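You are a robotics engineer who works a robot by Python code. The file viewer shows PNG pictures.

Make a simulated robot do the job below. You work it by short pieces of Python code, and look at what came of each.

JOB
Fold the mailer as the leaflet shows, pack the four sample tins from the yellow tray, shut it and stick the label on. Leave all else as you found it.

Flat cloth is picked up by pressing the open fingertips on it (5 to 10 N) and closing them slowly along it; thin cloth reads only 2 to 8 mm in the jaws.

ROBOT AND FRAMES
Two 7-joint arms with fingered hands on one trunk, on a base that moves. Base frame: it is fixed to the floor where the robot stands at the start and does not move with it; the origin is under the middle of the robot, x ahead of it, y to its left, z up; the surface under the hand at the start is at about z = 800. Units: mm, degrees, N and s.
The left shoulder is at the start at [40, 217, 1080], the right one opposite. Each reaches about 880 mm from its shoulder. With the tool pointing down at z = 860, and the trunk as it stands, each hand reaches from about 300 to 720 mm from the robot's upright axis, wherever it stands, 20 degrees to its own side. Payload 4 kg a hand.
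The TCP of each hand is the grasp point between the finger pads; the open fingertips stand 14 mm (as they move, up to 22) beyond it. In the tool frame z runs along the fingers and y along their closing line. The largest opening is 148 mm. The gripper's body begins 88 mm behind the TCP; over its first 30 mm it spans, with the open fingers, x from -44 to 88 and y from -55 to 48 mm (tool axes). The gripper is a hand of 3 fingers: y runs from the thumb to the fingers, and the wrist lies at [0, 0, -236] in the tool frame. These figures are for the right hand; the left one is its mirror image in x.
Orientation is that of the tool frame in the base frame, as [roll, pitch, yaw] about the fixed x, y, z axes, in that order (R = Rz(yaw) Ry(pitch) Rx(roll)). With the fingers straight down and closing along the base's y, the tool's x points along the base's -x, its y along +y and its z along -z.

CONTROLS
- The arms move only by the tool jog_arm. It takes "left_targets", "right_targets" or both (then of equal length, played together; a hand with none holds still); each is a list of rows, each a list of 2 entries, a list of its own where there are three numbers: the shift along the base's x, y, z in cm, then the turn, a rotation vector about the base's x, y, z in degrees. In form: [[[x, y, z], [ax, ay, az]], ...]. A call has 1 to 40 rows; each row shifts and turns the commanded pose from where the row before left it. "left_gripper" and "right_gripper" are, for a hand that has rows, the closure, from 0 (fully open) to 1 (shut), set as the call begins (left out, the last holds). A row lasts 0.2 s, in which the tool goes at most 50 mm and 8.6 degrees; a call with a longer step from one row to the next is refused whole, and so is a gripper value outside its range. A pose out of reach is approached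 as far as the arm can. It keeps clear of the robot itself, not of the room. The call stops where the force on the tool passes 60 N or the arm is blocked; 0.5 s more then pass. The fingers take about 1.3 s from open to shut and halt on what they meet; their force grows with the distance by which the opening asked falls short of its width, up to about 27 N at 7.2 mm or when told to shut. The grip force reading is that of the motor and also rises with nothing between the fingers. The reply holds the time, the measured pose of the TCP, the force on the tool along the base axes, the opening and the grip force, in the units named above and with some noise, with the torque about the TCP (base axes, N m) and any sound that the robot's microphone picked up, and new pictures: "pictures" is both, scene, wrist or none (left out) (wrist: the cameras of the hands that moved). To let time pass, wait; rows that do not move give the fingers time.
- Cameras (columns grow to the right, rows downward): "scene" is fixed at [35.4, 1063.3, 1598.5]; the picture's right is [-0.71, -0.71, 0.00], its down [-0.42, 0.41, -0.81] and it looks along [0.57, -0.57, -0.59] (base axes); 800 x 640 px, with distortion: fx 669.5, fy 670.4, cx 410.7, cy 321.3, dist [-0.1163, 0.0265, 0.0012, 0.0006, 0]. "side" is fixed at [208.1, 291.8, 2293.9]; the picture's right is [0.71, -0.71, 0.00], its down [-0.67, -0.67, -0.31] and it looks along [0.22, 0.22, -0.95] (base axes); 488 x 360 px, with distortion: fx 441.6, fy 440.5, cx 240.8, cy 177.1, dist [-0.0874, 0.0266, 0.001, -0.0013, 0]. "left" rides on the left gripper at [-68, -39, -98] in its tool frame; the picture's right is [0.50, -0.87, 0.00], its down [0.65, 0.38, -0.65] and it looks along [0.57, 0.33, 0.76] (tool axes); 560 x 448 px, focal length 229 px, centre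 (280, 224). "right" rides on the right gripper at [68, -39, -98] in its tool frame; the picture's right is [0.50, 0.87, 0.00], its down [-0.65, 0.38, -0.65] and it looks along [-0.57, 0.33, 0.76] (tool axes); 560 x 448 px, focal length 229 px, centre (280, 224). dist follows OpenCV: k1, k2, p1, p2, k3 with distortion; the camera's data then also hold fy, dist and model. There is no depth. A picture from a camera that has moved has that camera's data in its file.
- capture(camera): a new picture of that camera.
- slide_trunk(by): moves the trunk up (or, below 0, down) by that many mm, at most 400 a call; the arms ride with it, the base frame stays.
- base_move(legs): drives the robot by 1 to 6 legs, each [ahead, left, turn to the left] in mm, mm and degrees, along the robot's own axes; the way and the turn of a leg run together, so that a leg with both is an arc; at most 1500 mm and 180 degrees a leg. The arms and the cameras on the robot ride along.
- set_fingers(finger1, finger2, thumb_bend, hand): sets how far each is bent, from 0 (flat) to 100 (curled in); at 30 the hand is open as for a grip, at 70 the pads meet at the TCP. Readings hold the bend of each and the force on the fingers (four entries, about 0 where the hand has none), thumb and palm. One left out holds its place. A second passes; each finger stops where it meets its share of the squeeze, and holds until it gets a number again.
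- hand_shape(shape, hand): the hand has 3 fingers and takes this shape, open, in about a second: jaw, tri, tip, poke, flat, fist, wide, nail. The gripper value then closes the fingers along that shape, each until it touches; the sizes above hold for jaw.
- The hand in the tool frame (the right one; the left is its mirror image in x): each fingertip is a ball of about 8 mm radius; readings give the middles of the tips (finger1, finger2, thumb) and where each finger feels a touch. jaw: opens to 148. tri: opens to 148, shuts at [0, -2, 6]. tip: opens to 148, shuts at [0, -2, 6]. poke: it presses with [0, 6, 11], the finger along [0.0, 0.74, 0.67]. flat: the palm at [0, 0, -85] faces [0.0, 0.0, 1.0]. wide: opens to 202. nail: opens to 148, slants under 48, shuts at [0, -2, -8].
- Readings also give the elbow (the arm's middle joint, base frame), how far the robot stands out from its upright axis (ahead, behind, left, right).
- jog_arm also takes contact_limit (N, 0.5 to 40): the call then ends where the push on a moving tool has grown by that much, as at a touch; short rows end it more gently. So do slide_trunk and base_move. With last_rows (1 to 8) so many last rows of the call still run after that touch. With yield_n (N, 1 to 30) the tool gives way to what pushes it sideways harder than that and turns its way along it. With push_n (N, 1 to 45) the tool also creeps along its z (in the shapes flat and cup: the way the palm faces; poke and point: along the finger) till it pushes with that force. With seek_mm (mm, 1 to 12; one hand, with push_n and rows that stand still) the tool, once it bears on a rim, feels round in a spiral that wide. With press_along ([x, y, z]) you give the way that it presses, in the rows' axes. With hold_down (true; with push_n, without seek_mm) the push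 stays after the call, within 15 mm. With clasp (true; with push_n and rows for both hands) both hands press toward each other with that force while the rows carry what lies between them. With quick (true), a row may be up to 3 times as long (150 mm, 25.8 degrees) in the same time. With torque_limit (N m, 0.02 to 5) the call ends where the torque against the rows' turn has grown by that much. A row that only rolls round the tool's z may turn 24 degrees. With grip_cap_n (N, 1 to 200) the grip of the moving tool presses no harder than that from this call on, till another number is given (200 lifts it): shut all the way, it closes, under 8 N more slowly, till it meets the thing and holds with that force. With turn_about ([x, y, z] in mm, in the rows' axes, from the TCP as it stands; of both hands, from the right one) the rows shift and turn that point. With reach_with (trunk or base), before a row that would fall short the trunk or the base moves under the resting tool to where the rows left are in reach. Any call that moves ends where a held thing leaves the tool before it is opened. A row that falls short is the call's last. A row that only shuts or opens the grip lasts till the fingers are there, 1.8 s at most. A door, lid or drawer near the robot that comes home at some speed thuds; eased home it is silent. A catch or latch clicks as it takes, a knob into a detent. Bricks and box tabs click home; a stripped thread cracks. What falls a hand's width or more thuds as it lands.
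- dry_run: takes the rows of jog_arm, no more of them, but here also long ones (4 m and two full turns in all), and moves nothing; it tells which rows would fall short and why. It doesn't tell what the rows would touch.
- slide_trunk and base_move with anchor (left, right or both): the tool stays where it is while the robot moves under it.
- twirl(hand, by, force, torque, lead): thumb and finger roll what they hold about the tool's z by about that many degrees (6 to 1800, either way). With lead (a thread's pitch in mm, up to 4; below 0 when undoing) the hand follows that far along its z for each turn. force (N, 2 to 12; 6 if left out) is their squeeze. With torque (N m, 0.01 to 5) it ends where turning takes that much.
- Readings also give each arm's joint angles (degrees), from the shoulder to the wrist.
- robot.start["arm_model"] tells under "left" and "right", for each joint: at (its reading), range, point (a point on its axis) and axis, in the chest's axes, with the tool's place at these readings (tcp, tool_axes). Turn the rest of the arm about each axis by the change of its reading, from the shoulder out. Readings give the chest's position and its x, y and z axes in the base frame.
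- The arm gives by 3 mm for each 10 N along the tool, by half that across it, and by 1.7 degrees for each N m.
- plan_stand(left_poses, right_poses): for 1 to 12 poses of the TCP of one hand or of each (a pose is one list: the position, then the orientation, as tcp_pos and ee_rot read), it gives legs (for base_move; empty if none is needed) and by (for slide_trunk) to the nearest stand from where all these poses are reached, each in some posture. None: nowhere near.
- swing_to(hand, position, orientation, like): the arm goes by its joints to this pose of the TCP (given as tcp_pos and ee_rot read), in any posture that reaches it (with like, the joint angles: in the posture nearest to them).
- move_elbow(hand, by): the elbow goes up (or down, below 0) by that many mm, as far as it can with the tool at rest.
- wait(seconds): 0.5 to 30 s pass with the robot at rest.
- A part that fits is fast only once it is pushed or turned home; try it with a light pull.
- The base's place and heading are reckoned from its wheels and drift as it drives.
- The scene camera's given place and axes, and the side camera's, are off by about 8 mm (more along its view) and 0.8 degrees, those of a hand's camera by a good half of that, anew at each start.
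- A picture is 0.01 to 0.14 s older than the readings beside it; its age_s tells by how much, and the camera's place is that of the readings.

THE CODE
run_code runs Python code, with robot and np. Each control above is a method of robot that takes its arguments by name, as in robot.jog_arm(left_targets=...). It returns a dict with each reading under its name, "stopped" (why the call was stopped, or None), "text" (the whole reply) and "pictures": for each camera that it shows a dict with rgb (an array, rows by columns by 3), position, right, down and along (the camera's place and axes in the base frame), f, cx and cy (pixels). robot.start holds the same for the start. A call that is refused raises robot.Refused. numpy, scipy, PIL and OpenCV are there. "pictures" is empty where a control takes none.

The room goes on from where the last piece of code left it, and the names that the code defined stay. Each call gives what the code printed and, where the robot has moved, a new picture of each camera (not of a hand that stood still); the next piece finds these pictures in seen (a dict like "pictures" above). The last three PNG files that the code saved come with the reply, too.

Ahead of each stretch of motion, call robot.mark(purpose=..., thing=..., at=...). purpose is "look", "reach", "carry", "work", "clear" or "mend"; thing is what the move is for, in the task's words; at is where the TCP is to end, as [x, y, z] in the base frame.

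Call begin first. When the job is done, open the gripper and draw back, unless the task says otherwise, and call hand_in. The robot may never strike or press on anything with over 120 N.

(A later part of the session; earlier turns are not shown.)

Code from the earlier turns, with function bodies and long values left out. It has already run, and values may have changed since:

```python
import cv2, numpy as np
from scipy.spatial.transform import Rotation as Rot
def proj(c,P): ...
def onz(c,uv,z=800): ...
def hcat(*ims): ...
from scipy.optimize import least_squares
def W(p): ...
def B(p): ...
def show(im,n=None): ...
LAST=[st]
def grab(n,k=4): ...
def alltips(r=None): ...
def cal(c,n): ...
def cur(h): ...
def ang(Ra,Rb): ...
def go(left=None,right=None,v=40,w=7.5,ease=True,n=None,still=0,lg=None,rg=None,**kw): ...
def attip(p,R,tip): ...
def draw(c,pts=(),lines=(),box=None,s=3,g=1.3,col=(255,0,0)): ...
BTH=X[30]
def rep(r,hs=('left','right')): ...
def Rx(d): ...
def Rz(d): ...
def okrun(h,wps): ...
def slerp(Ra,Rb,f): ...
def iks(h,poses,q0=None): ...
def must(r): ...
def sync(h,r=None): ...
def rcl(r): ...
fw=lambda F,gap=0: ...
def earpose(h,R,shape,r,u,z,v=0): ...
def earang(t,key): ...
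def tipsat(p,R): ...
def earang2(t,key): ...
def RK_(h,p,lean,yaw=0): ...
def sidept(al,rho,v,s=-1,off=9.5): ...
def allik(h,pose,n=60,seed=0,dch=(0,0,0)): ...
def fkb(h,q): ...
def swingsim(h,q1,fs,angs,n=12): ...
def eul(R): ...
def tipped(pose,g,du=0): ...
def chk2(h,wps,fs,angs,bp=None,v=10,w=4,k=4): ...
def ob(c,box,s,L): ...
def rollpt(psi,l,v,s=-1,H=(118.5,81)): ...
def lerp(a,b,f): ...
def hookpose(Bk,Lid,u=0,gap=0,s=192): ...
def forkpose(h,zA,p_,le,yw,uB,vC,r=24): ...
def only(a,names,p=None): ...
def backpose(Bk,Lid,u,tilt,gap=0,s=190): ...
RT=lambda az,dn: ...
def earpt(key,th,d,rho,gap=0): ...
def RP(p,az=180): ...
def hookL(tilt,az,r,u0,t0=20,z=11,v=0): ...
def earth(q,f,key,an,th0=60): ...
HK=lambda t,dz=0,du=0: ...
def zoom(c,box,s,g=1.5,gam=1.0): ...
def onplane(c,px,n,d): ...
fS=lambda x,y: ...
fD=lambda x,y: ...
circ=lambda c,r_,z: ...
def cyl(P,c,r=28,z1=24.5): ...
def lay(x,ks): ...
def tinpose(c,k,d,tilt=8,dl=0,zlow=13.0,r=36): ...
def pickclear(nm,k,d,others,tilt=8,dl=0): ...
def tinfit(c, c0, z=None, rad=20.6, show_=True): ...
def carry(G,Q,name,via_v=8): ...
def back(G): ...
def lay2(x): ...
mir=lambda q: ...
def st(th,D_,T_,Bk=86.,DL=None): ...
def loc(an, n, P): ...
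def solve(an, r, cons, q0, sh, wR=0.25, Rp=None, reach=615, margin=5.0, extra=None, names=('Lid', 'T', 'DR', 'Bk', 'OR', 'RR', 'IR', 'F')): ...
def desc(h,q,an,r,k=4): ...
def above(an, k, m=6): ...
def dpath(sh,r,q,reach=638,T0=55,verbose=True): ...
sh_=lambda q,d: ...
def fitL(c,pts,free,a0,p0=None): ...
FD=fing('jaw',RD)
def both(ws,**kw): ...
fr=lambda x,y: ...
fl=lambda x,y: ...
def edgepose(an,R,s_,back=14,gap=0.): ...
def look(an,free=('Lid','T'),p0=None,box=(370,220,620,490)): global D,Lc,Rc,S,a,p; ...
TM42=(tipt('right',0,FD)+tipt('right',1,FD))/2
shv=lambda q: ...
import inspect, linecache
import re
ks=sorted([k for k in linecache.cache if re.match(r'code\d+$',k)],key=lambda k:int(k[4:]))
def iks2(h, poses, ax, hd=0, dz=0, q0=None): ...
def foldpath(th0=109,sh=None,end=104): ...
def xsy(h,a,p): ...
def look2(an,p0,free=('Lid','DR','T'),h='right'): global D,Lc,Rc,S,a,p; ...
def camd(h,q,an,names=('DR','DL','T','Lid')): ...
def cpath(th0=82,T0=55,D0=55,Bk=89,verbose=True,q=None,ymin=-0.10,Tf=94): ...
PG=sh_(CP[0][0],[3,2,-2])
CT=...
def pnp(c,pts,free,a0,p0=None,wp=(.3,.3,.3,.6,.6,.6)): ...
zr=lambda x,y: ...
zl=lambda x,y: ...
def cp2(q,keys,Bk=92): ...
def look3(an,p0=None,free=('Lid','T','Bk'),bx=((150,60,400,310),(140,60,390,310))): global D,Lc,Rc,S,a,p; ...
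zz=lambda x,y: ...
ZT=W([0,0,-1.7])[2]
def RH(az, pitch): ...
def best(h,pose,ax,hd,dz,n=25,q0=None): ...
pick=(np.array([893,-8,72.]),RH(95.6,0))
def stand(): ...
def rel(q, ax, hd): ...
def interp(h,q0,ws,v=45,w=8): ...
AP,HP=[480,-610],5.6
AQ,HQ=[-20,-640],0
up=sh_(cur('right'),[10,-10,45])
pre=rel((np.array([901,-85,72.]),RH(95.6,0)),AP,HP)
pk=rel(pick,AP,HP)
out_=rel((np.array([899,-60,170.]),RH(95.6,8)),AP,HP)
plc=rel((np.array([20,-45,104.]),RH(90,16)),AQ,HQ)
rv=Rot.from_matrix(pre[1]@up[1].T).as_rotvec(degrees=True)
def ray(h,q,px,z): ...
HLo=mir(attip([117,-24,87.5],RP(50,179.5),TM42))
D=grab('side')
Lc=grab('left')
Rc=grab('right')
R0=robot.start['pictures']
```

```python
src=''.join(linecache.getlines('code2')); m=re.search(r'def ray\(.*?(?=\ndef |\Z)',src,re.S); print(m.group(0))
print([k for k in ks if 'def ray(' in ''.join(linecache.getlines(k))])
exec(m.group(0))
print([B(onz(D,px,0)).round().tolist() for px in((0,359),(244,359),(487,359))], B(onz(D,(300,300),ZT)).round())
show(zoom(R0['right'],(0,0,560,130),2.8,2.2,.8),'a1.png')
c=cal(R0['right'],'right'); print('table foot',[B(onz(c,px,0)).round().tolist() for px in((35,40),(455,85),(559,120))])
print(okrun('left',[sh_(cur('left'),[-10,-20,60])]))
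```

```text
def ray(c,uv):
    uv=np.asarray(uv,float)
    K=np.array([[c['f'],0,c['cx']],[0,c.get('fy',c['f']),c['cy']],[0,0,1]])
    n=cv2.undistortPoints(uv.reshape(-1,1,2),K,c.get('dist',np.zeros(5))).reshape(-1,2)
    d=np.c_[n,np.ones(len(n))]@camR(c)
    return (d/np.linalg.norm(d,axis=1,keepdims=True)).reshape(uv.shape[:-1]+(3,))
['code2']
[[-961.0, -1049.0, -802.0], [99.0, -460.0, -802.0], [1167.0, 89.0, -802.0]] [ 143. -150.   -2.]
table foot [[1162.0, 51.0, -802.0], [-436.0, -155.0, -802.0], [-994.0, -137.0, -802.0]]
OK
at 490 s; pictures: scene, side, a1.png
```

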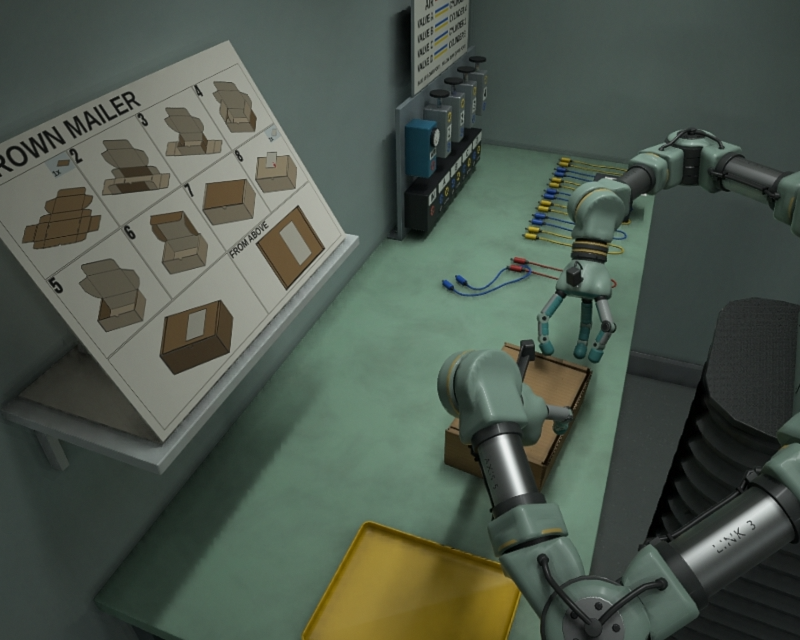

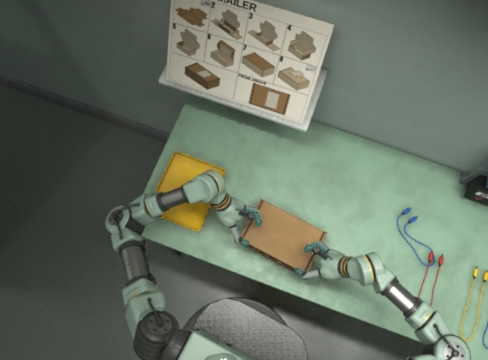

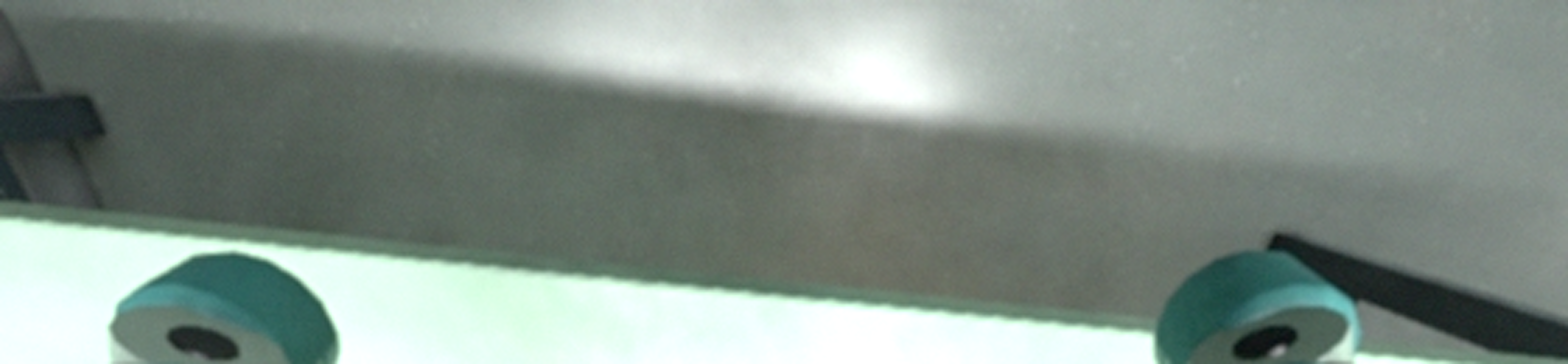

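```python
AP,HP=[500,-610],5.6
WP=(np.array([905,-125,150.]),RH(95.6,8)); pre=rel(WP,AP,HP); print(pre[0])
c0=cur('right'); up=(c0[0]+[25,-5,50],c0[1]); rv=Rot.from_matrix(pre[1]@up[1].T).as_rotvec(degrees=True)
mids=[(up[0]+(pre[0]-up[0])*f+[0,0,45*np.sin(np.pi*f)],Rot.from_rotvec(rv*f,degrees=True).as_matrix()@up[1]) for f in(.25,.5,.75)]
wr=[up]+mids+[pre]; wl=[sh_(cur('left'),[-15,-5,60])]
print(okrun('right',wr)); o=iks('right',interp('right',c0,wr,25,6)); print(o[len(o)//2],o[-1])
chk2('right',wr,[FD]*3,dict(st(0,90,86,91),F=85),v=30,w=8,k=3)
robot.mark(purpose='reach',thing='label',at=W([893,-8,72]).round().tolist())
r=must(go(left=wl+wl*3,right=wr,rg=rcl(28),v=45,w=8.2))
def leg_to(ax,hd):
    a0,h0=stand(); d=np.array(ax)-a0; hm=np.radians((h0+hd)/2); return [float(d@[-np.sin(hm),np.cos(hm)]),float(d@[-np.cos(hm),-np.sin(hm)]),float(hd-h0)]
print(leg_to(AP,HP),r['stands out'],B(r['right_elbow']))
```

```text
[505.24 -17.95 150.  ]
OK
([66, 88, -81, 129, -60, 21, -90], 0, [642, -383, 352]) ([103, 97, -144, 129, -38, -51, -41], 0, [642, -444, 334])
right 19 tightest [(39.4, 0, 'f1tip/OR'), (66.7, 1, 'f1tip/OR'), (82.7, 2, 'f1tip/OR')]
t 496.5 stopped None []
  left tcp [-123.5  -54.4  172.5] F [-0.35 -0.1   0.5 ]  w 66.8 wide ff [0.0, 0.1, 0.0, 0.1, 0.1, 0.1] 
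     tips [[-102.3, -17.7, 173.9], [-154.0, -57.8, 143.7], [-103.3, -89.9, 184.3]] q [60, 53, -47, 112, 142, -108, 121] el [-438. -216.  262.] touch None
  right tcp [504.2 -19.2 149.2] F [-0.23  0.28 -0.5 ]  w 40.8 jaw ff [0.0, 0.0, 0.0, 0.0, 0.1, 0.0] 
     tips [[528.0, -15.1, 134.9], [479.9, -15.9, 134.6], [502.9, -9.5, 175.8]] q [107, 99, -147, 129, -38, -49, -44] el [ 639. -456.  327.] touch None
[-168.38229771317413, -433.21077352953614, 5.131958310874543] [503.0, 276.0, 575.0, 653.0] [ 639.32 -455.69  327.38]
at 497 s; pictures: scene, right, left, side
```

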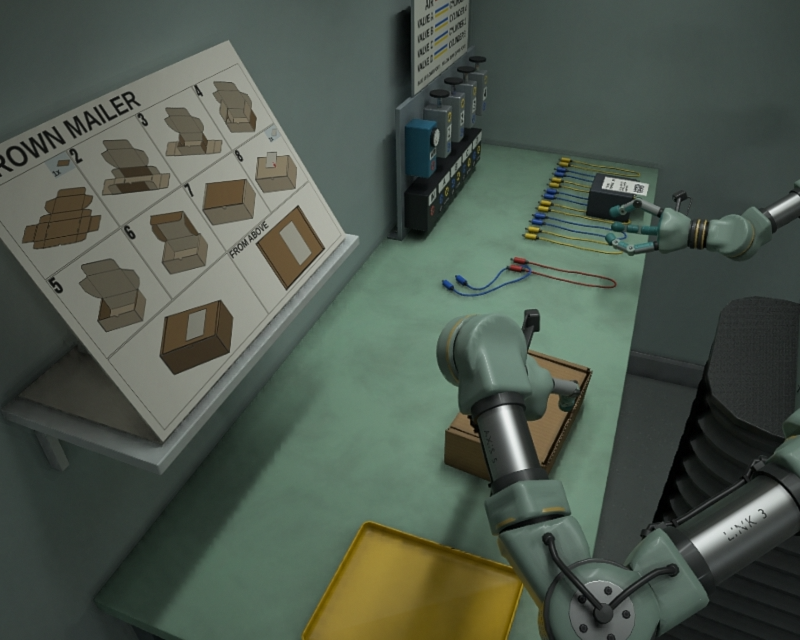

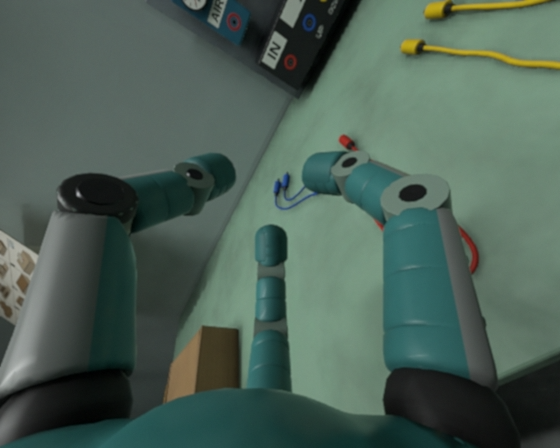

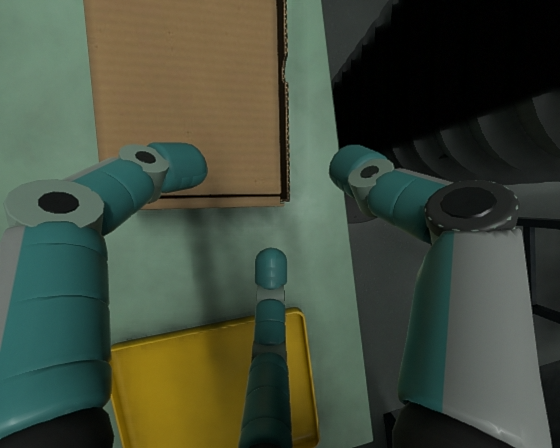

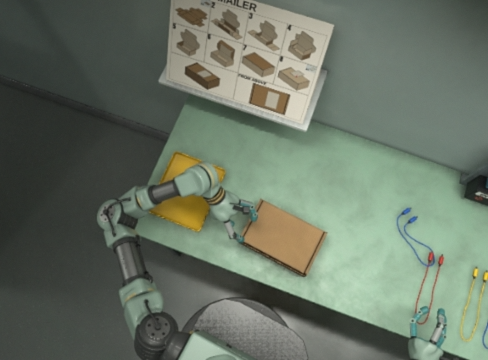

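```python
S=grab('scene',16); SLAB=S; show(zoom(S,(575,162,660,228),16,1.3,0.8),'a1.png')
pk=rel(pick,AP,HP); out_=rel((np.array([899,-60,170.]),RH(95.6,8)),AP,HP); plc=rel((np.array([20,-45,104.]),RH(90,16)),AQ,HQ)
seq=[sh_(pk,[0,-40,0]),pk,out_,sh_(plc,[0,0,60]),plc]; print(okrun('right',seq))
o=iks('right',interp('right',cur('right'),seq,25,6))
for x in o[::4]+[o[-1]]: print(x)
r=rep(robot.base_move(legs=[leg_to(AP,HP)])); print(r['robot x, y, heading'],stand()); sync('left'); sync('right')
```

```text
OK
([96, 90, -144, 125, -40, -61, -30], 0, [643, -400, 342])
([78, 68, -140, 104, -37, -84, -5], 0, [609, -279, 310])
([91, 72, -144, 109, -35, -72, -14], 0, [618, -292, 341])
([106, 83, -144, 125, -23, -58, -40], 0, [637, -355, 359])
([98, 65, -138, 132, -3, -83, -36], 0, [599, -250, 367])
([91, 48, -127, 133, 17, -102, -33], 0, [533, -164, 351])
([86, 33, -117, 127, 33, -114, -30], 0, [450, -105, 331])
([84, 18, -111, 115, 43, -117, -31], 0, [359, -72, 319])
([79, 16, -115, 110, 35, -114, -28], 0, [350, -76, 284])
t 499.4 stopped None []
  left tcp [ 273.6 -220.1  173.5] F [0.18 0.57 0.1 ]  w 66.8 wide ff [0.0, 0.1, 0.0, 0.0, 0.0, 0.0] 
     tips [[290.9, -181.4, 174.9], [243.6, -226.8, 144.6], [297.3, -253.4, 185.4]] q [60, 53, -47, 112, 142, -109, 121] el [ -24. -413.  261.] touch None
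  right tcp [ 895.8 -122.2  149.8] F [-0.73  0.02 -0.9 ]  w 40.8 jaw ff [0.0, 0.0, 0.0, 0.0, 0.0, 0.0] 
     tips [[919.1, -115.8, 135.6], [871.4, -121.4, 135.1], [893.4, -112.7, 176.4]] q [107, 99, -148, 129, -38, -49, -44] el [1076. -544.  327.] touch None
[31.3, -268.1, 23.7] (array([ 496.17, -612.29]), np.float64(6.0680416891254545))
at 499 s; pictures: scene, right, left, side, a1.png
```

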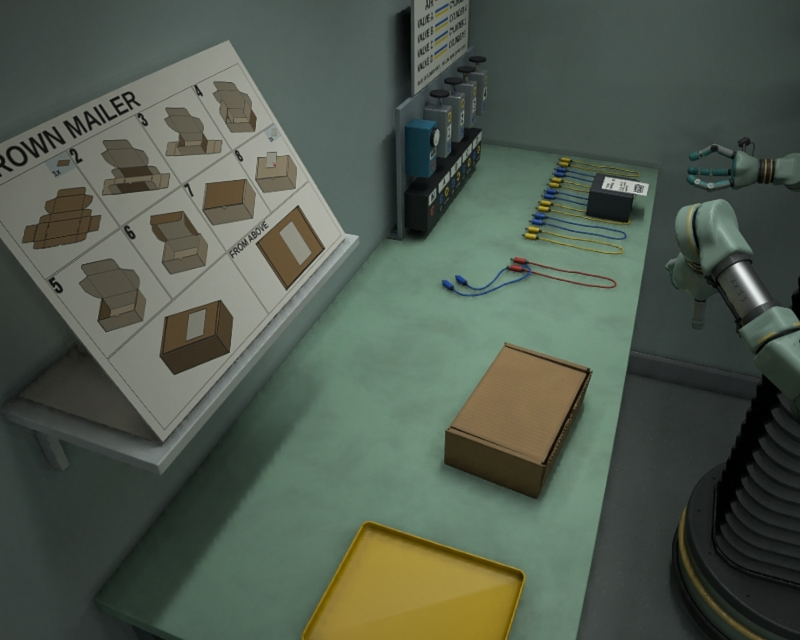

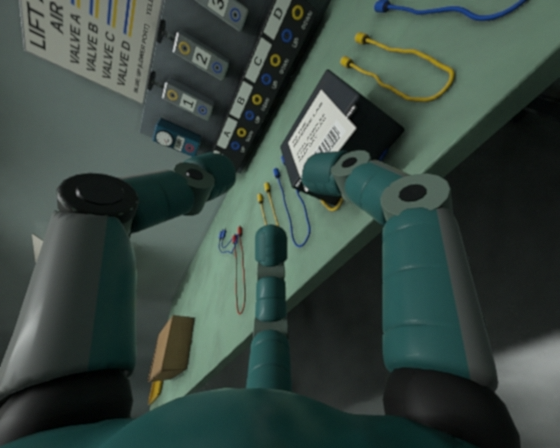

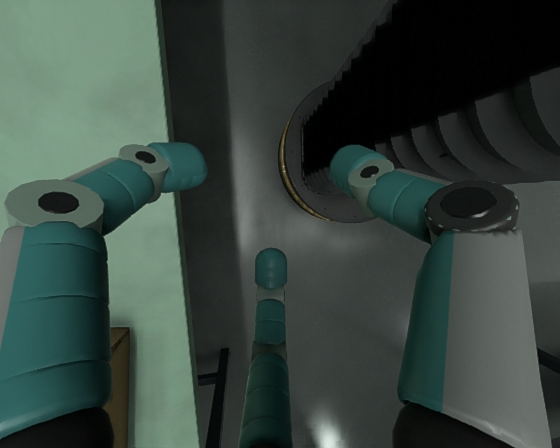

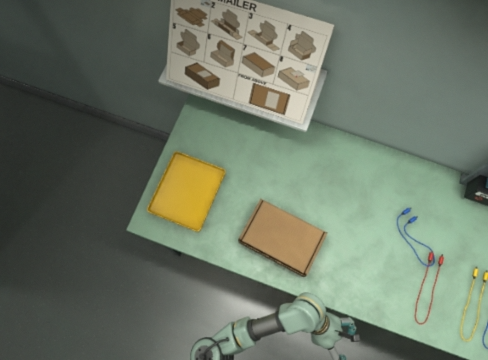

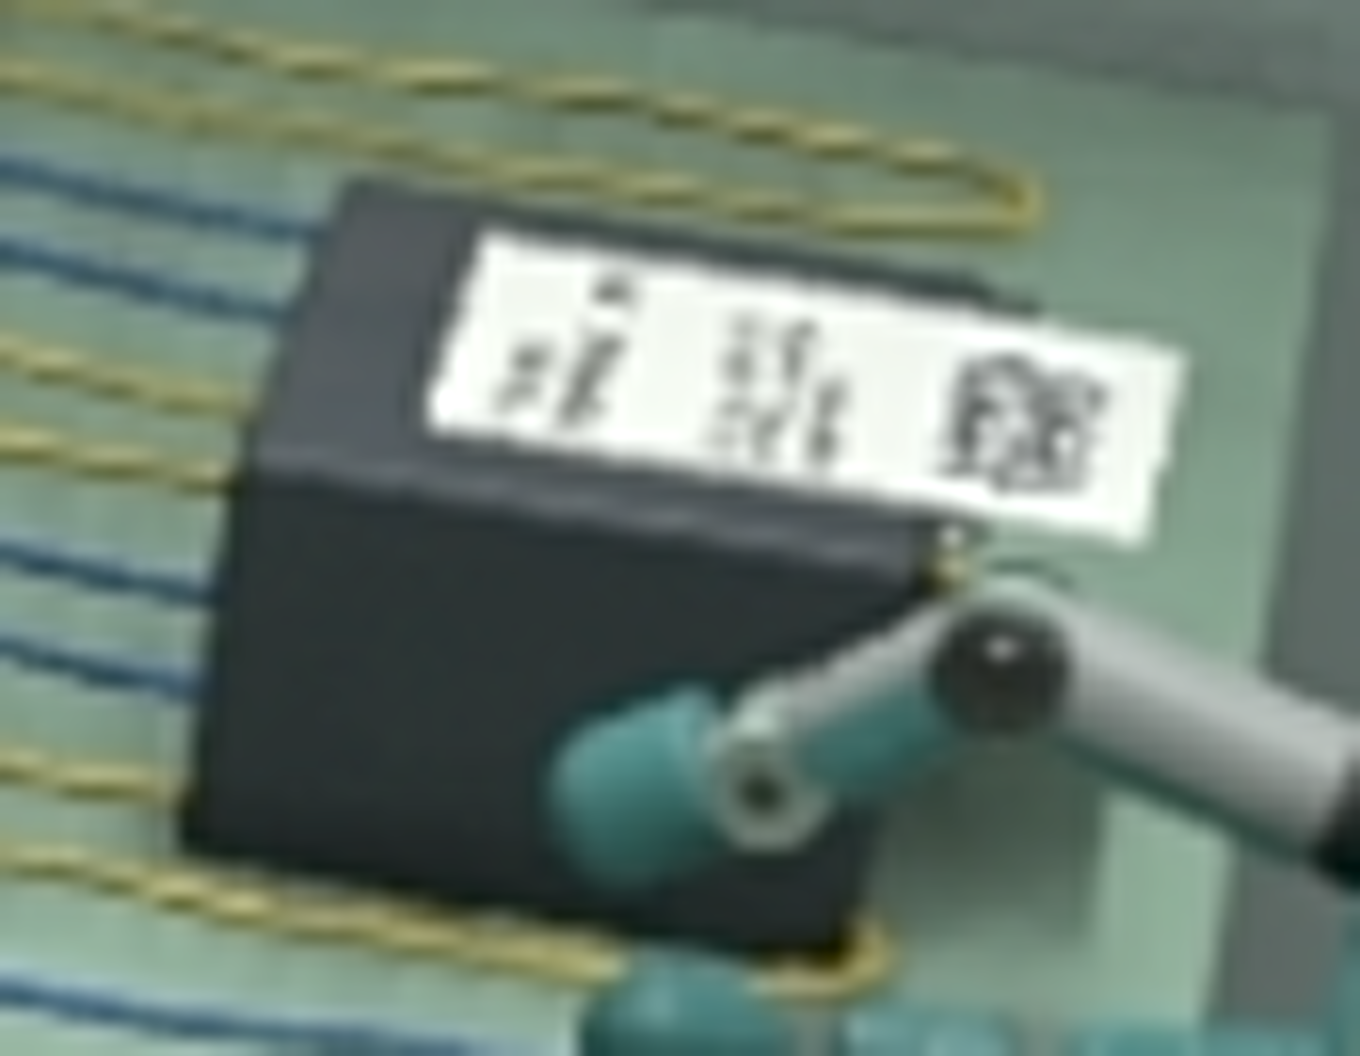

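```python
S=grab('scene',16); Rc=grab('right',10); D=grab('side',8); Lc=grab('left'); RC1=Rc; SBOX=S; DBOX=D
show(zoom(Rc,(270,60,420,220),7,1.3,.8),'a1.png')
show(hcat(draw(S,alltips(),{},(670,125,780,205),7,1.4),zoom(S,(575,162,660,228),560/66,1.3,0.8)),'a2.png')
show(draw(S,alltips(),only(dict(st(0,90,86,91),F=85),['Lid','F','OL','OR','RL','RR'],np.zeros(6)),(430,330,610,510),6,1.4),'a3.png')
```

```text
at 499 s; pictures: a1.png, a2.png, a3.png
```

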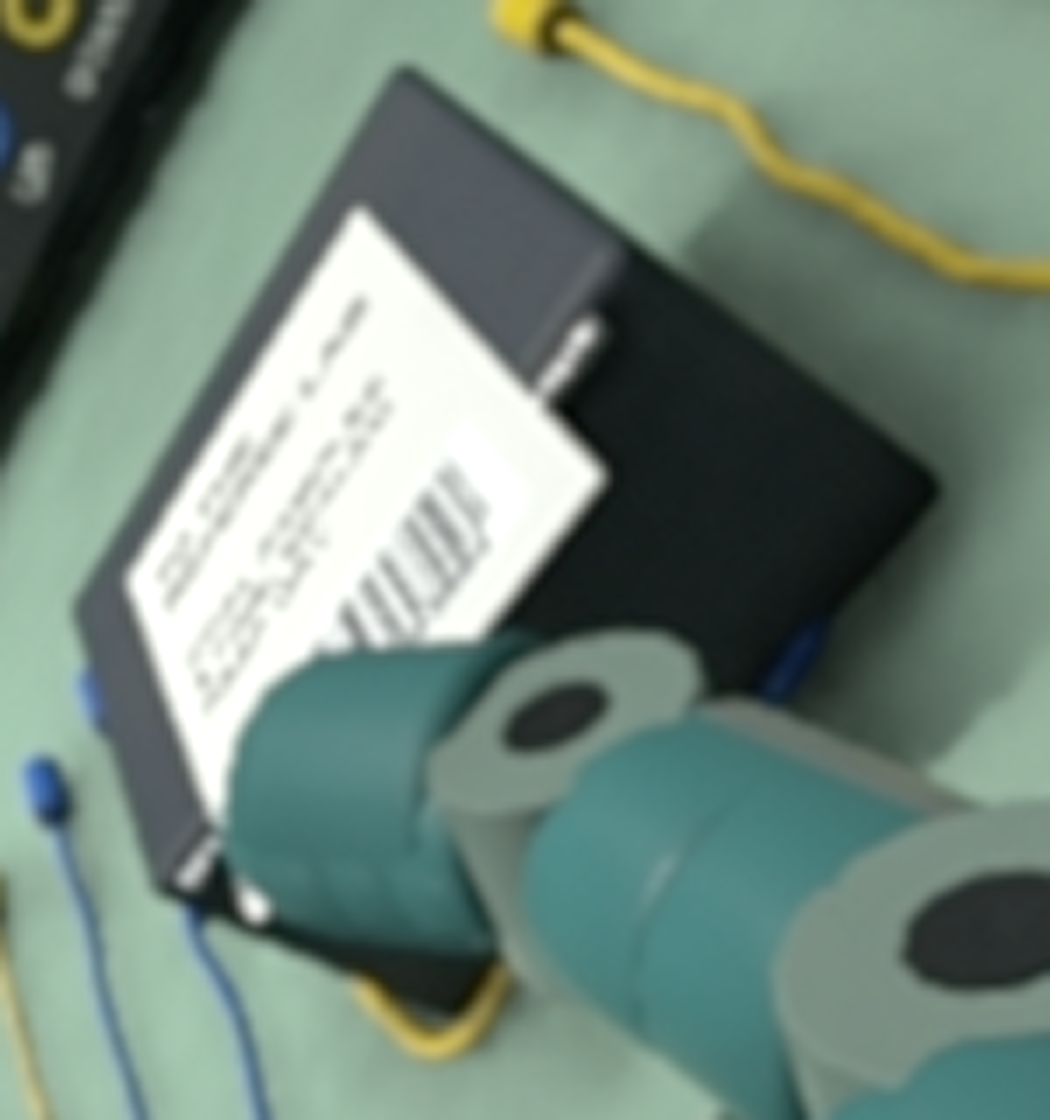

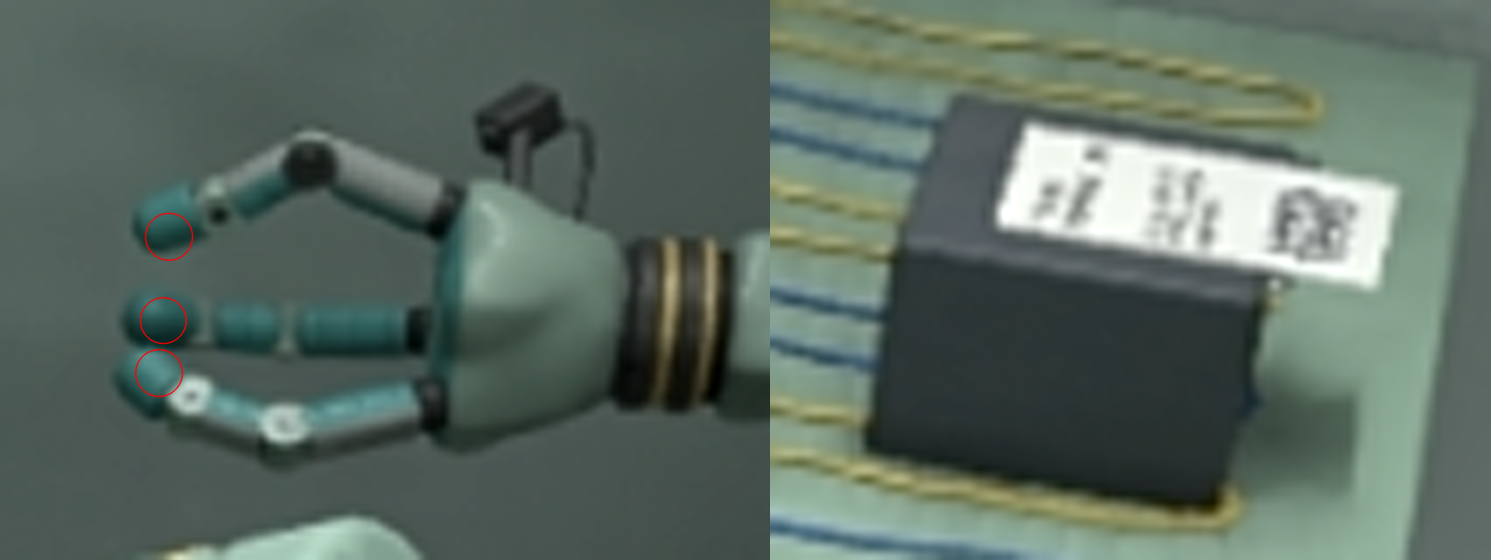

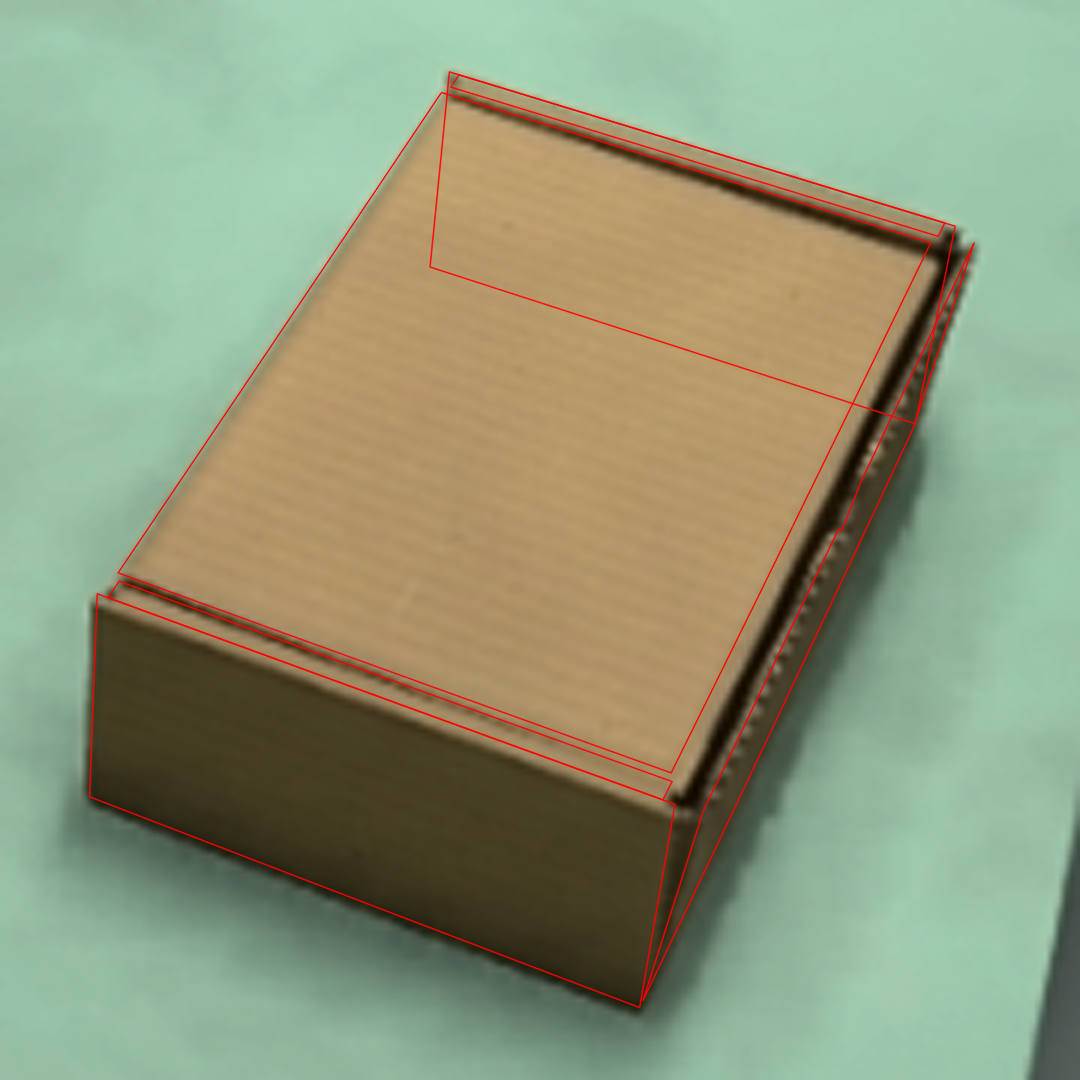

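```python
zr=lambda x,y:(270+(x+.5)/7-.5,60+(y+.5)/7-.5); k_=560/66; zs=lambda x,y:(575+(x-770+.5)/k_-.5,162+(y+.5)/k_-.5)
PH=[zr(124,580),zr(359,206),zr(610,477),zr(252,927)]; PS=[zs(997,222),zs(1027,125),zs(1398,187),zs(1378,288)]
LM=np.array([[-38,57,0],[38,57,0],[38,-57,0],[-38,-57,0.]])
def labpts(x,sz=(1,1)): return np.array(x[:3])+(LM*[sz[0],sz[1],1])@Rot.from_euler('xyz',x[3:6],degrees=True).as_matrix().T
def f(x):
    P=labpts(x,x[6:8]); return np.r_[(proj(Rc,W(P))-PH).ravel(),(proj(S,W(P+x[8:11]))-PS).ravel(),x[3:5]*.5,x[8:11]*[.15,.15,.4]]
s=least_squares(f,[888,40,70,0,0,5.6,1,1,0,0,0]); print(s.x.round(2),s.fun.round(1)); XL=s.x.copy(); print(labpts(XL,XL[6:8]).round(1))
h=XL[2]; Rl=Rz(XL[5])
for nm,px,z in (('rodR',zr(595,322),h-3),('rodL',zr(183,882),h-3),('topFR',zr(625,240),h-2),('topFL',zr(160,890),h-2),('botFR',zr(938,485),-1.7),('botFL',zr(455,1020),-1.7),('topBR',zr(404,65),h-2)):
    print(nm,((B(onz(Rc,px,W([0,0,z])[2]))-XL[:3])@Rl).round(1))
```

```text
[879.62  35.23  73.14   0.56   0.44   6.9    1.     1.     1.17   2.45   0.48] [ 0.1  0.1  0.  -0.1 -0.2 -0.1  0.1  0.1 -0.2 -0.1  0.1  0.2  0.   0.2  0.1 -0.1  0.3  0.2  0.2  0.4  0.2]
[[834.9  87.4  74. ]
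 [910.6  96.6  73.4]
 [924.4 -17.   72.3]
 [848.6 -26.1  72.9]]
rodR [ 49.  -27.8  -3. ]
rodL [-51.1 -27.   -3. ]
topFR [ 58.2 -23.2  -2. ]
topFL [-55.8 -24.   -2. ]
botFR [ 57.7 -18.  -74.8]
botFL [-59.2 -19.  -74.8]
topBR [58.1 79.8 -2. ]
at 499 s; pictures: none, as the robot has not moved
```

```python
def labgrip(X,back=0,dz=0,depth=13.5):
    R=Rz(X[5]); return np.array(X[:3])+R@np.array([0,-57+depth-6-back,-2+dz]),RH(90+X[5],0)
print(labgrip(XL)[0])
r=must(go(right=[(labgrip(XL,62,22)[0],RH(96.5,2)),labgrip(XL,38,0)],v=20,w=4,still=2))
Rc=grab('right',10); S=grab('scene',16)
show(draw(Rc,alltips(),{'l':labpts(XL)},(190,70,400,280),5,1.2),'a1.png')
show(draw(S,alltips(),{'l':labpts(XL)+XL[8:11]},(590,160,700,230),12,1.3),'a2.png')
```

```text
[885.56 -13.92  71.14]
t 501.3 stopped None []
  right tcp [891.2 -53.9  72.1] F [-0.09  0.38 -0.52] mean w 40.8 jaw ff [0.0, 0.0, 0.0, 0.0, 0.1, 0.0] 
     tips [[914.0, -45.4, 58.2], [866.3, -51.4, 58.4], [889.5, -48.1, 99.8]] q [70, 73, -128, 106, -43, -78, -9] el [1040. -402.  302.] touch None
Traceback (most recent call last):
  File "code267", line 7, in <module>
    show(draw(Rc,alltips(),{'l':labpts(XL)},(190,70,400,280),5,1.2),'a1.png')
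         ~~~~^^^^^^^^^^^^^^^^^^^^^^^^^^^^^^^^^^^^^^^^^^^^^^^^^^^^^^
  File "code15", line 3, in draw
    def draw(c,pts=(),lines=(),box=None,s=3,g=1.3,col=(255,0,0)): return _draw(c,pts,lines,box,s,float(g),col)
                                                                         ~~~~~^^^^^^^^^^^^^^^^^^^^^^^^^^^^^^^^
  File "code5", line 19, in draw
    L=np.asarray(L,float); L=np.concatenate([np.linspace(a,b,8) for a,b in zip(L[:-1],L[1:])])
ValueError: could not convert string to float: 'l'
at 501 s; pictures: scene, right, side
```

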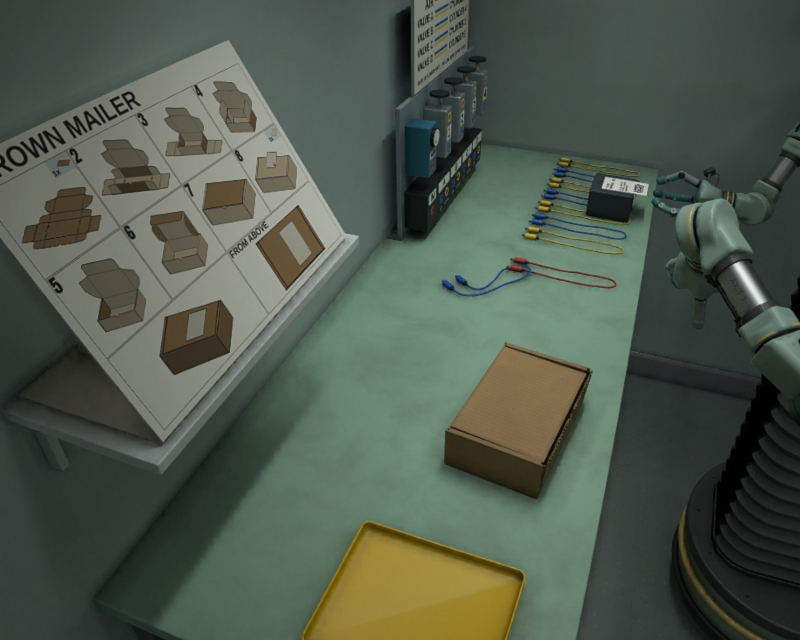

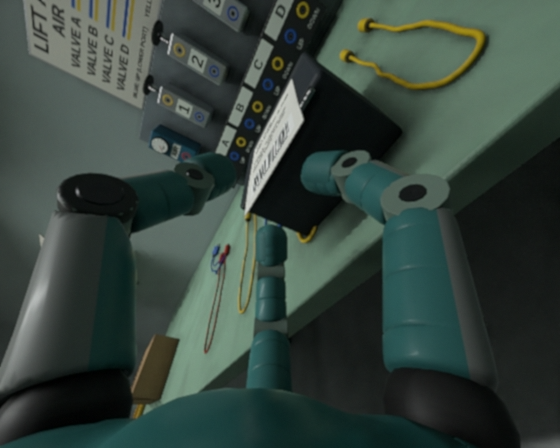

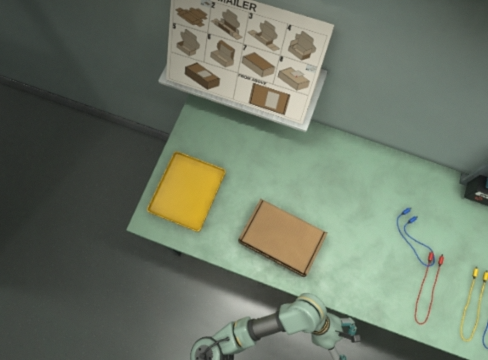

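```python
lp=lambda X,d=0:[W(labpts(X)[[0,1,2,3,0]]+d)]
show(draw(Rc,alltips(),lp(XL),(190,60,380,260),5.5,1.2),'a1.png')
show(zoom(Rc,(220,60,340,225),7,1.2),'a3.png')
show(draw(S,alltips(),lp(XL,XL[8:11]),(590,160,700,230),12,1.3),'a2.png')
```

```text
at 501 s; pictures: a1.png, a3.png, a2.png
```

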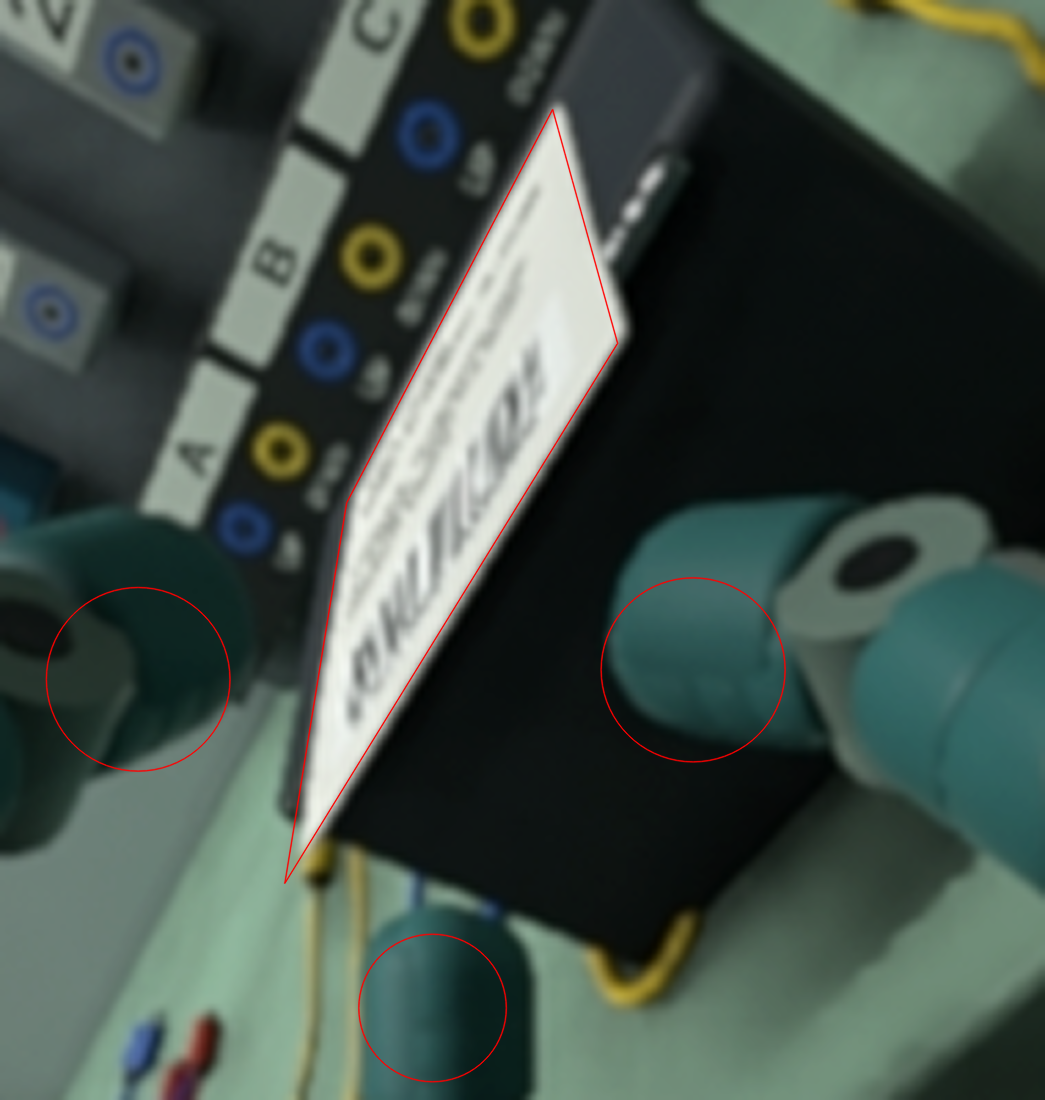

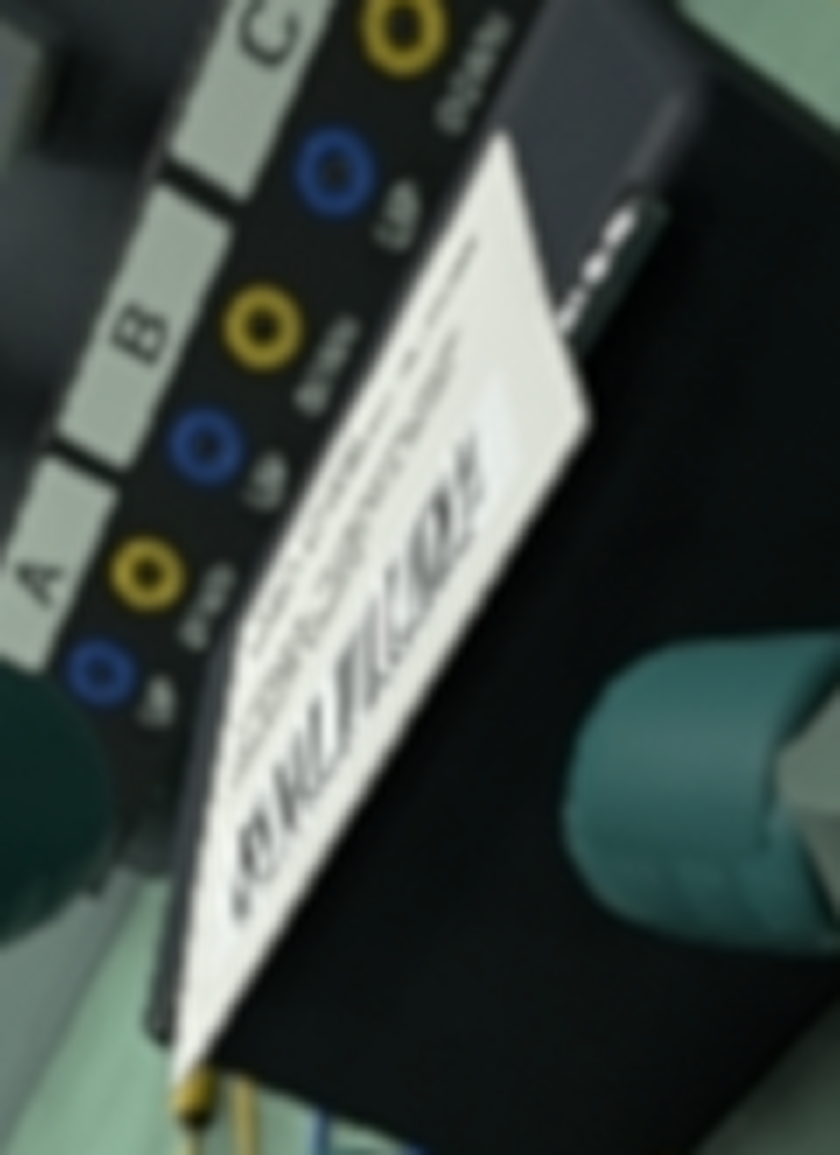

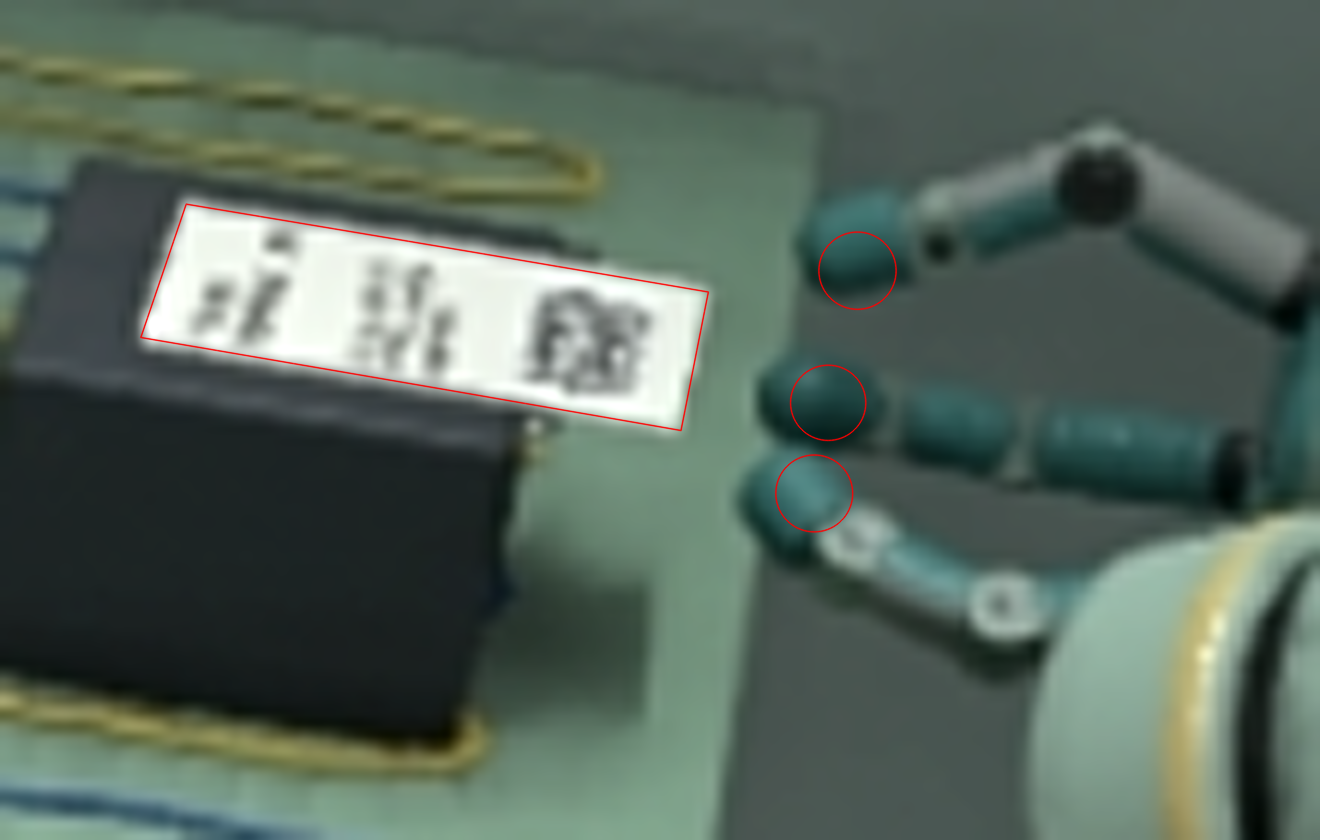

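```python
zr=lambda x,y:(220+(x+.5)/7-.5,60+(y+.5)/7-.5); PH2=[zr(238,625),zr(503,125),zr(592,420),zr(172,1105)]
s=least_squares(lambda x:np.r_[(proj(Rc,W(labpts(x)))-PH2).ravel(),x[3:5]*1.0,(x[5]-XL[5])*.5,(x[:3]-XL[:3])*.1],XL[:6]); print(s.x.round(1),s.fun.round(1)); X2=s.x
off=B(LAST[0]['right_tcp_pos'])-cur('right')[0]; print('reading - command',off.round(1))
G=labgrip((X2+XL[:6])/2,0,0,12.5); G=sh_(G,-0.5*off); print(G[0])
r=go(right=[G],v=9,w=4,still=1,contact_limit=4)
Rc=grab('right',6); show(draw(Rc,alltips(),lp(X2),(170,40,400,280),4.5,1.2),'a1.png')
```

```text
[880.7  37.6  72.3   0.8   0.2   6.6] [ 0.5  0.2 -0.1 -0.  -0.  -0.1 -0.2 -0.   0.8  0.2 -0.1  0.1  0.2 -0.1]
reading - command [ 1.  -2.3  0.9]
[885.62 -12.58  70.25]
t 503.5 stopped None []
  right tcp [887.8 -13.2  70.2] F [ 0.16 -0.16 -0.2 ]  w 40.8 jaw ff [0.1, 0.0, 0.0, 0.0, 0.1, 0.0] 
     tips [[910.7, -4.7, 56.3], [863.0, -10.6, 56.5], [886.2, -7.4, 97.9]] q [68, 70, -123, 99, -43, -73, -9] el [1028. -380.  293.] touch None
at 503 s; pictures: scene, right, side, a1.png
```

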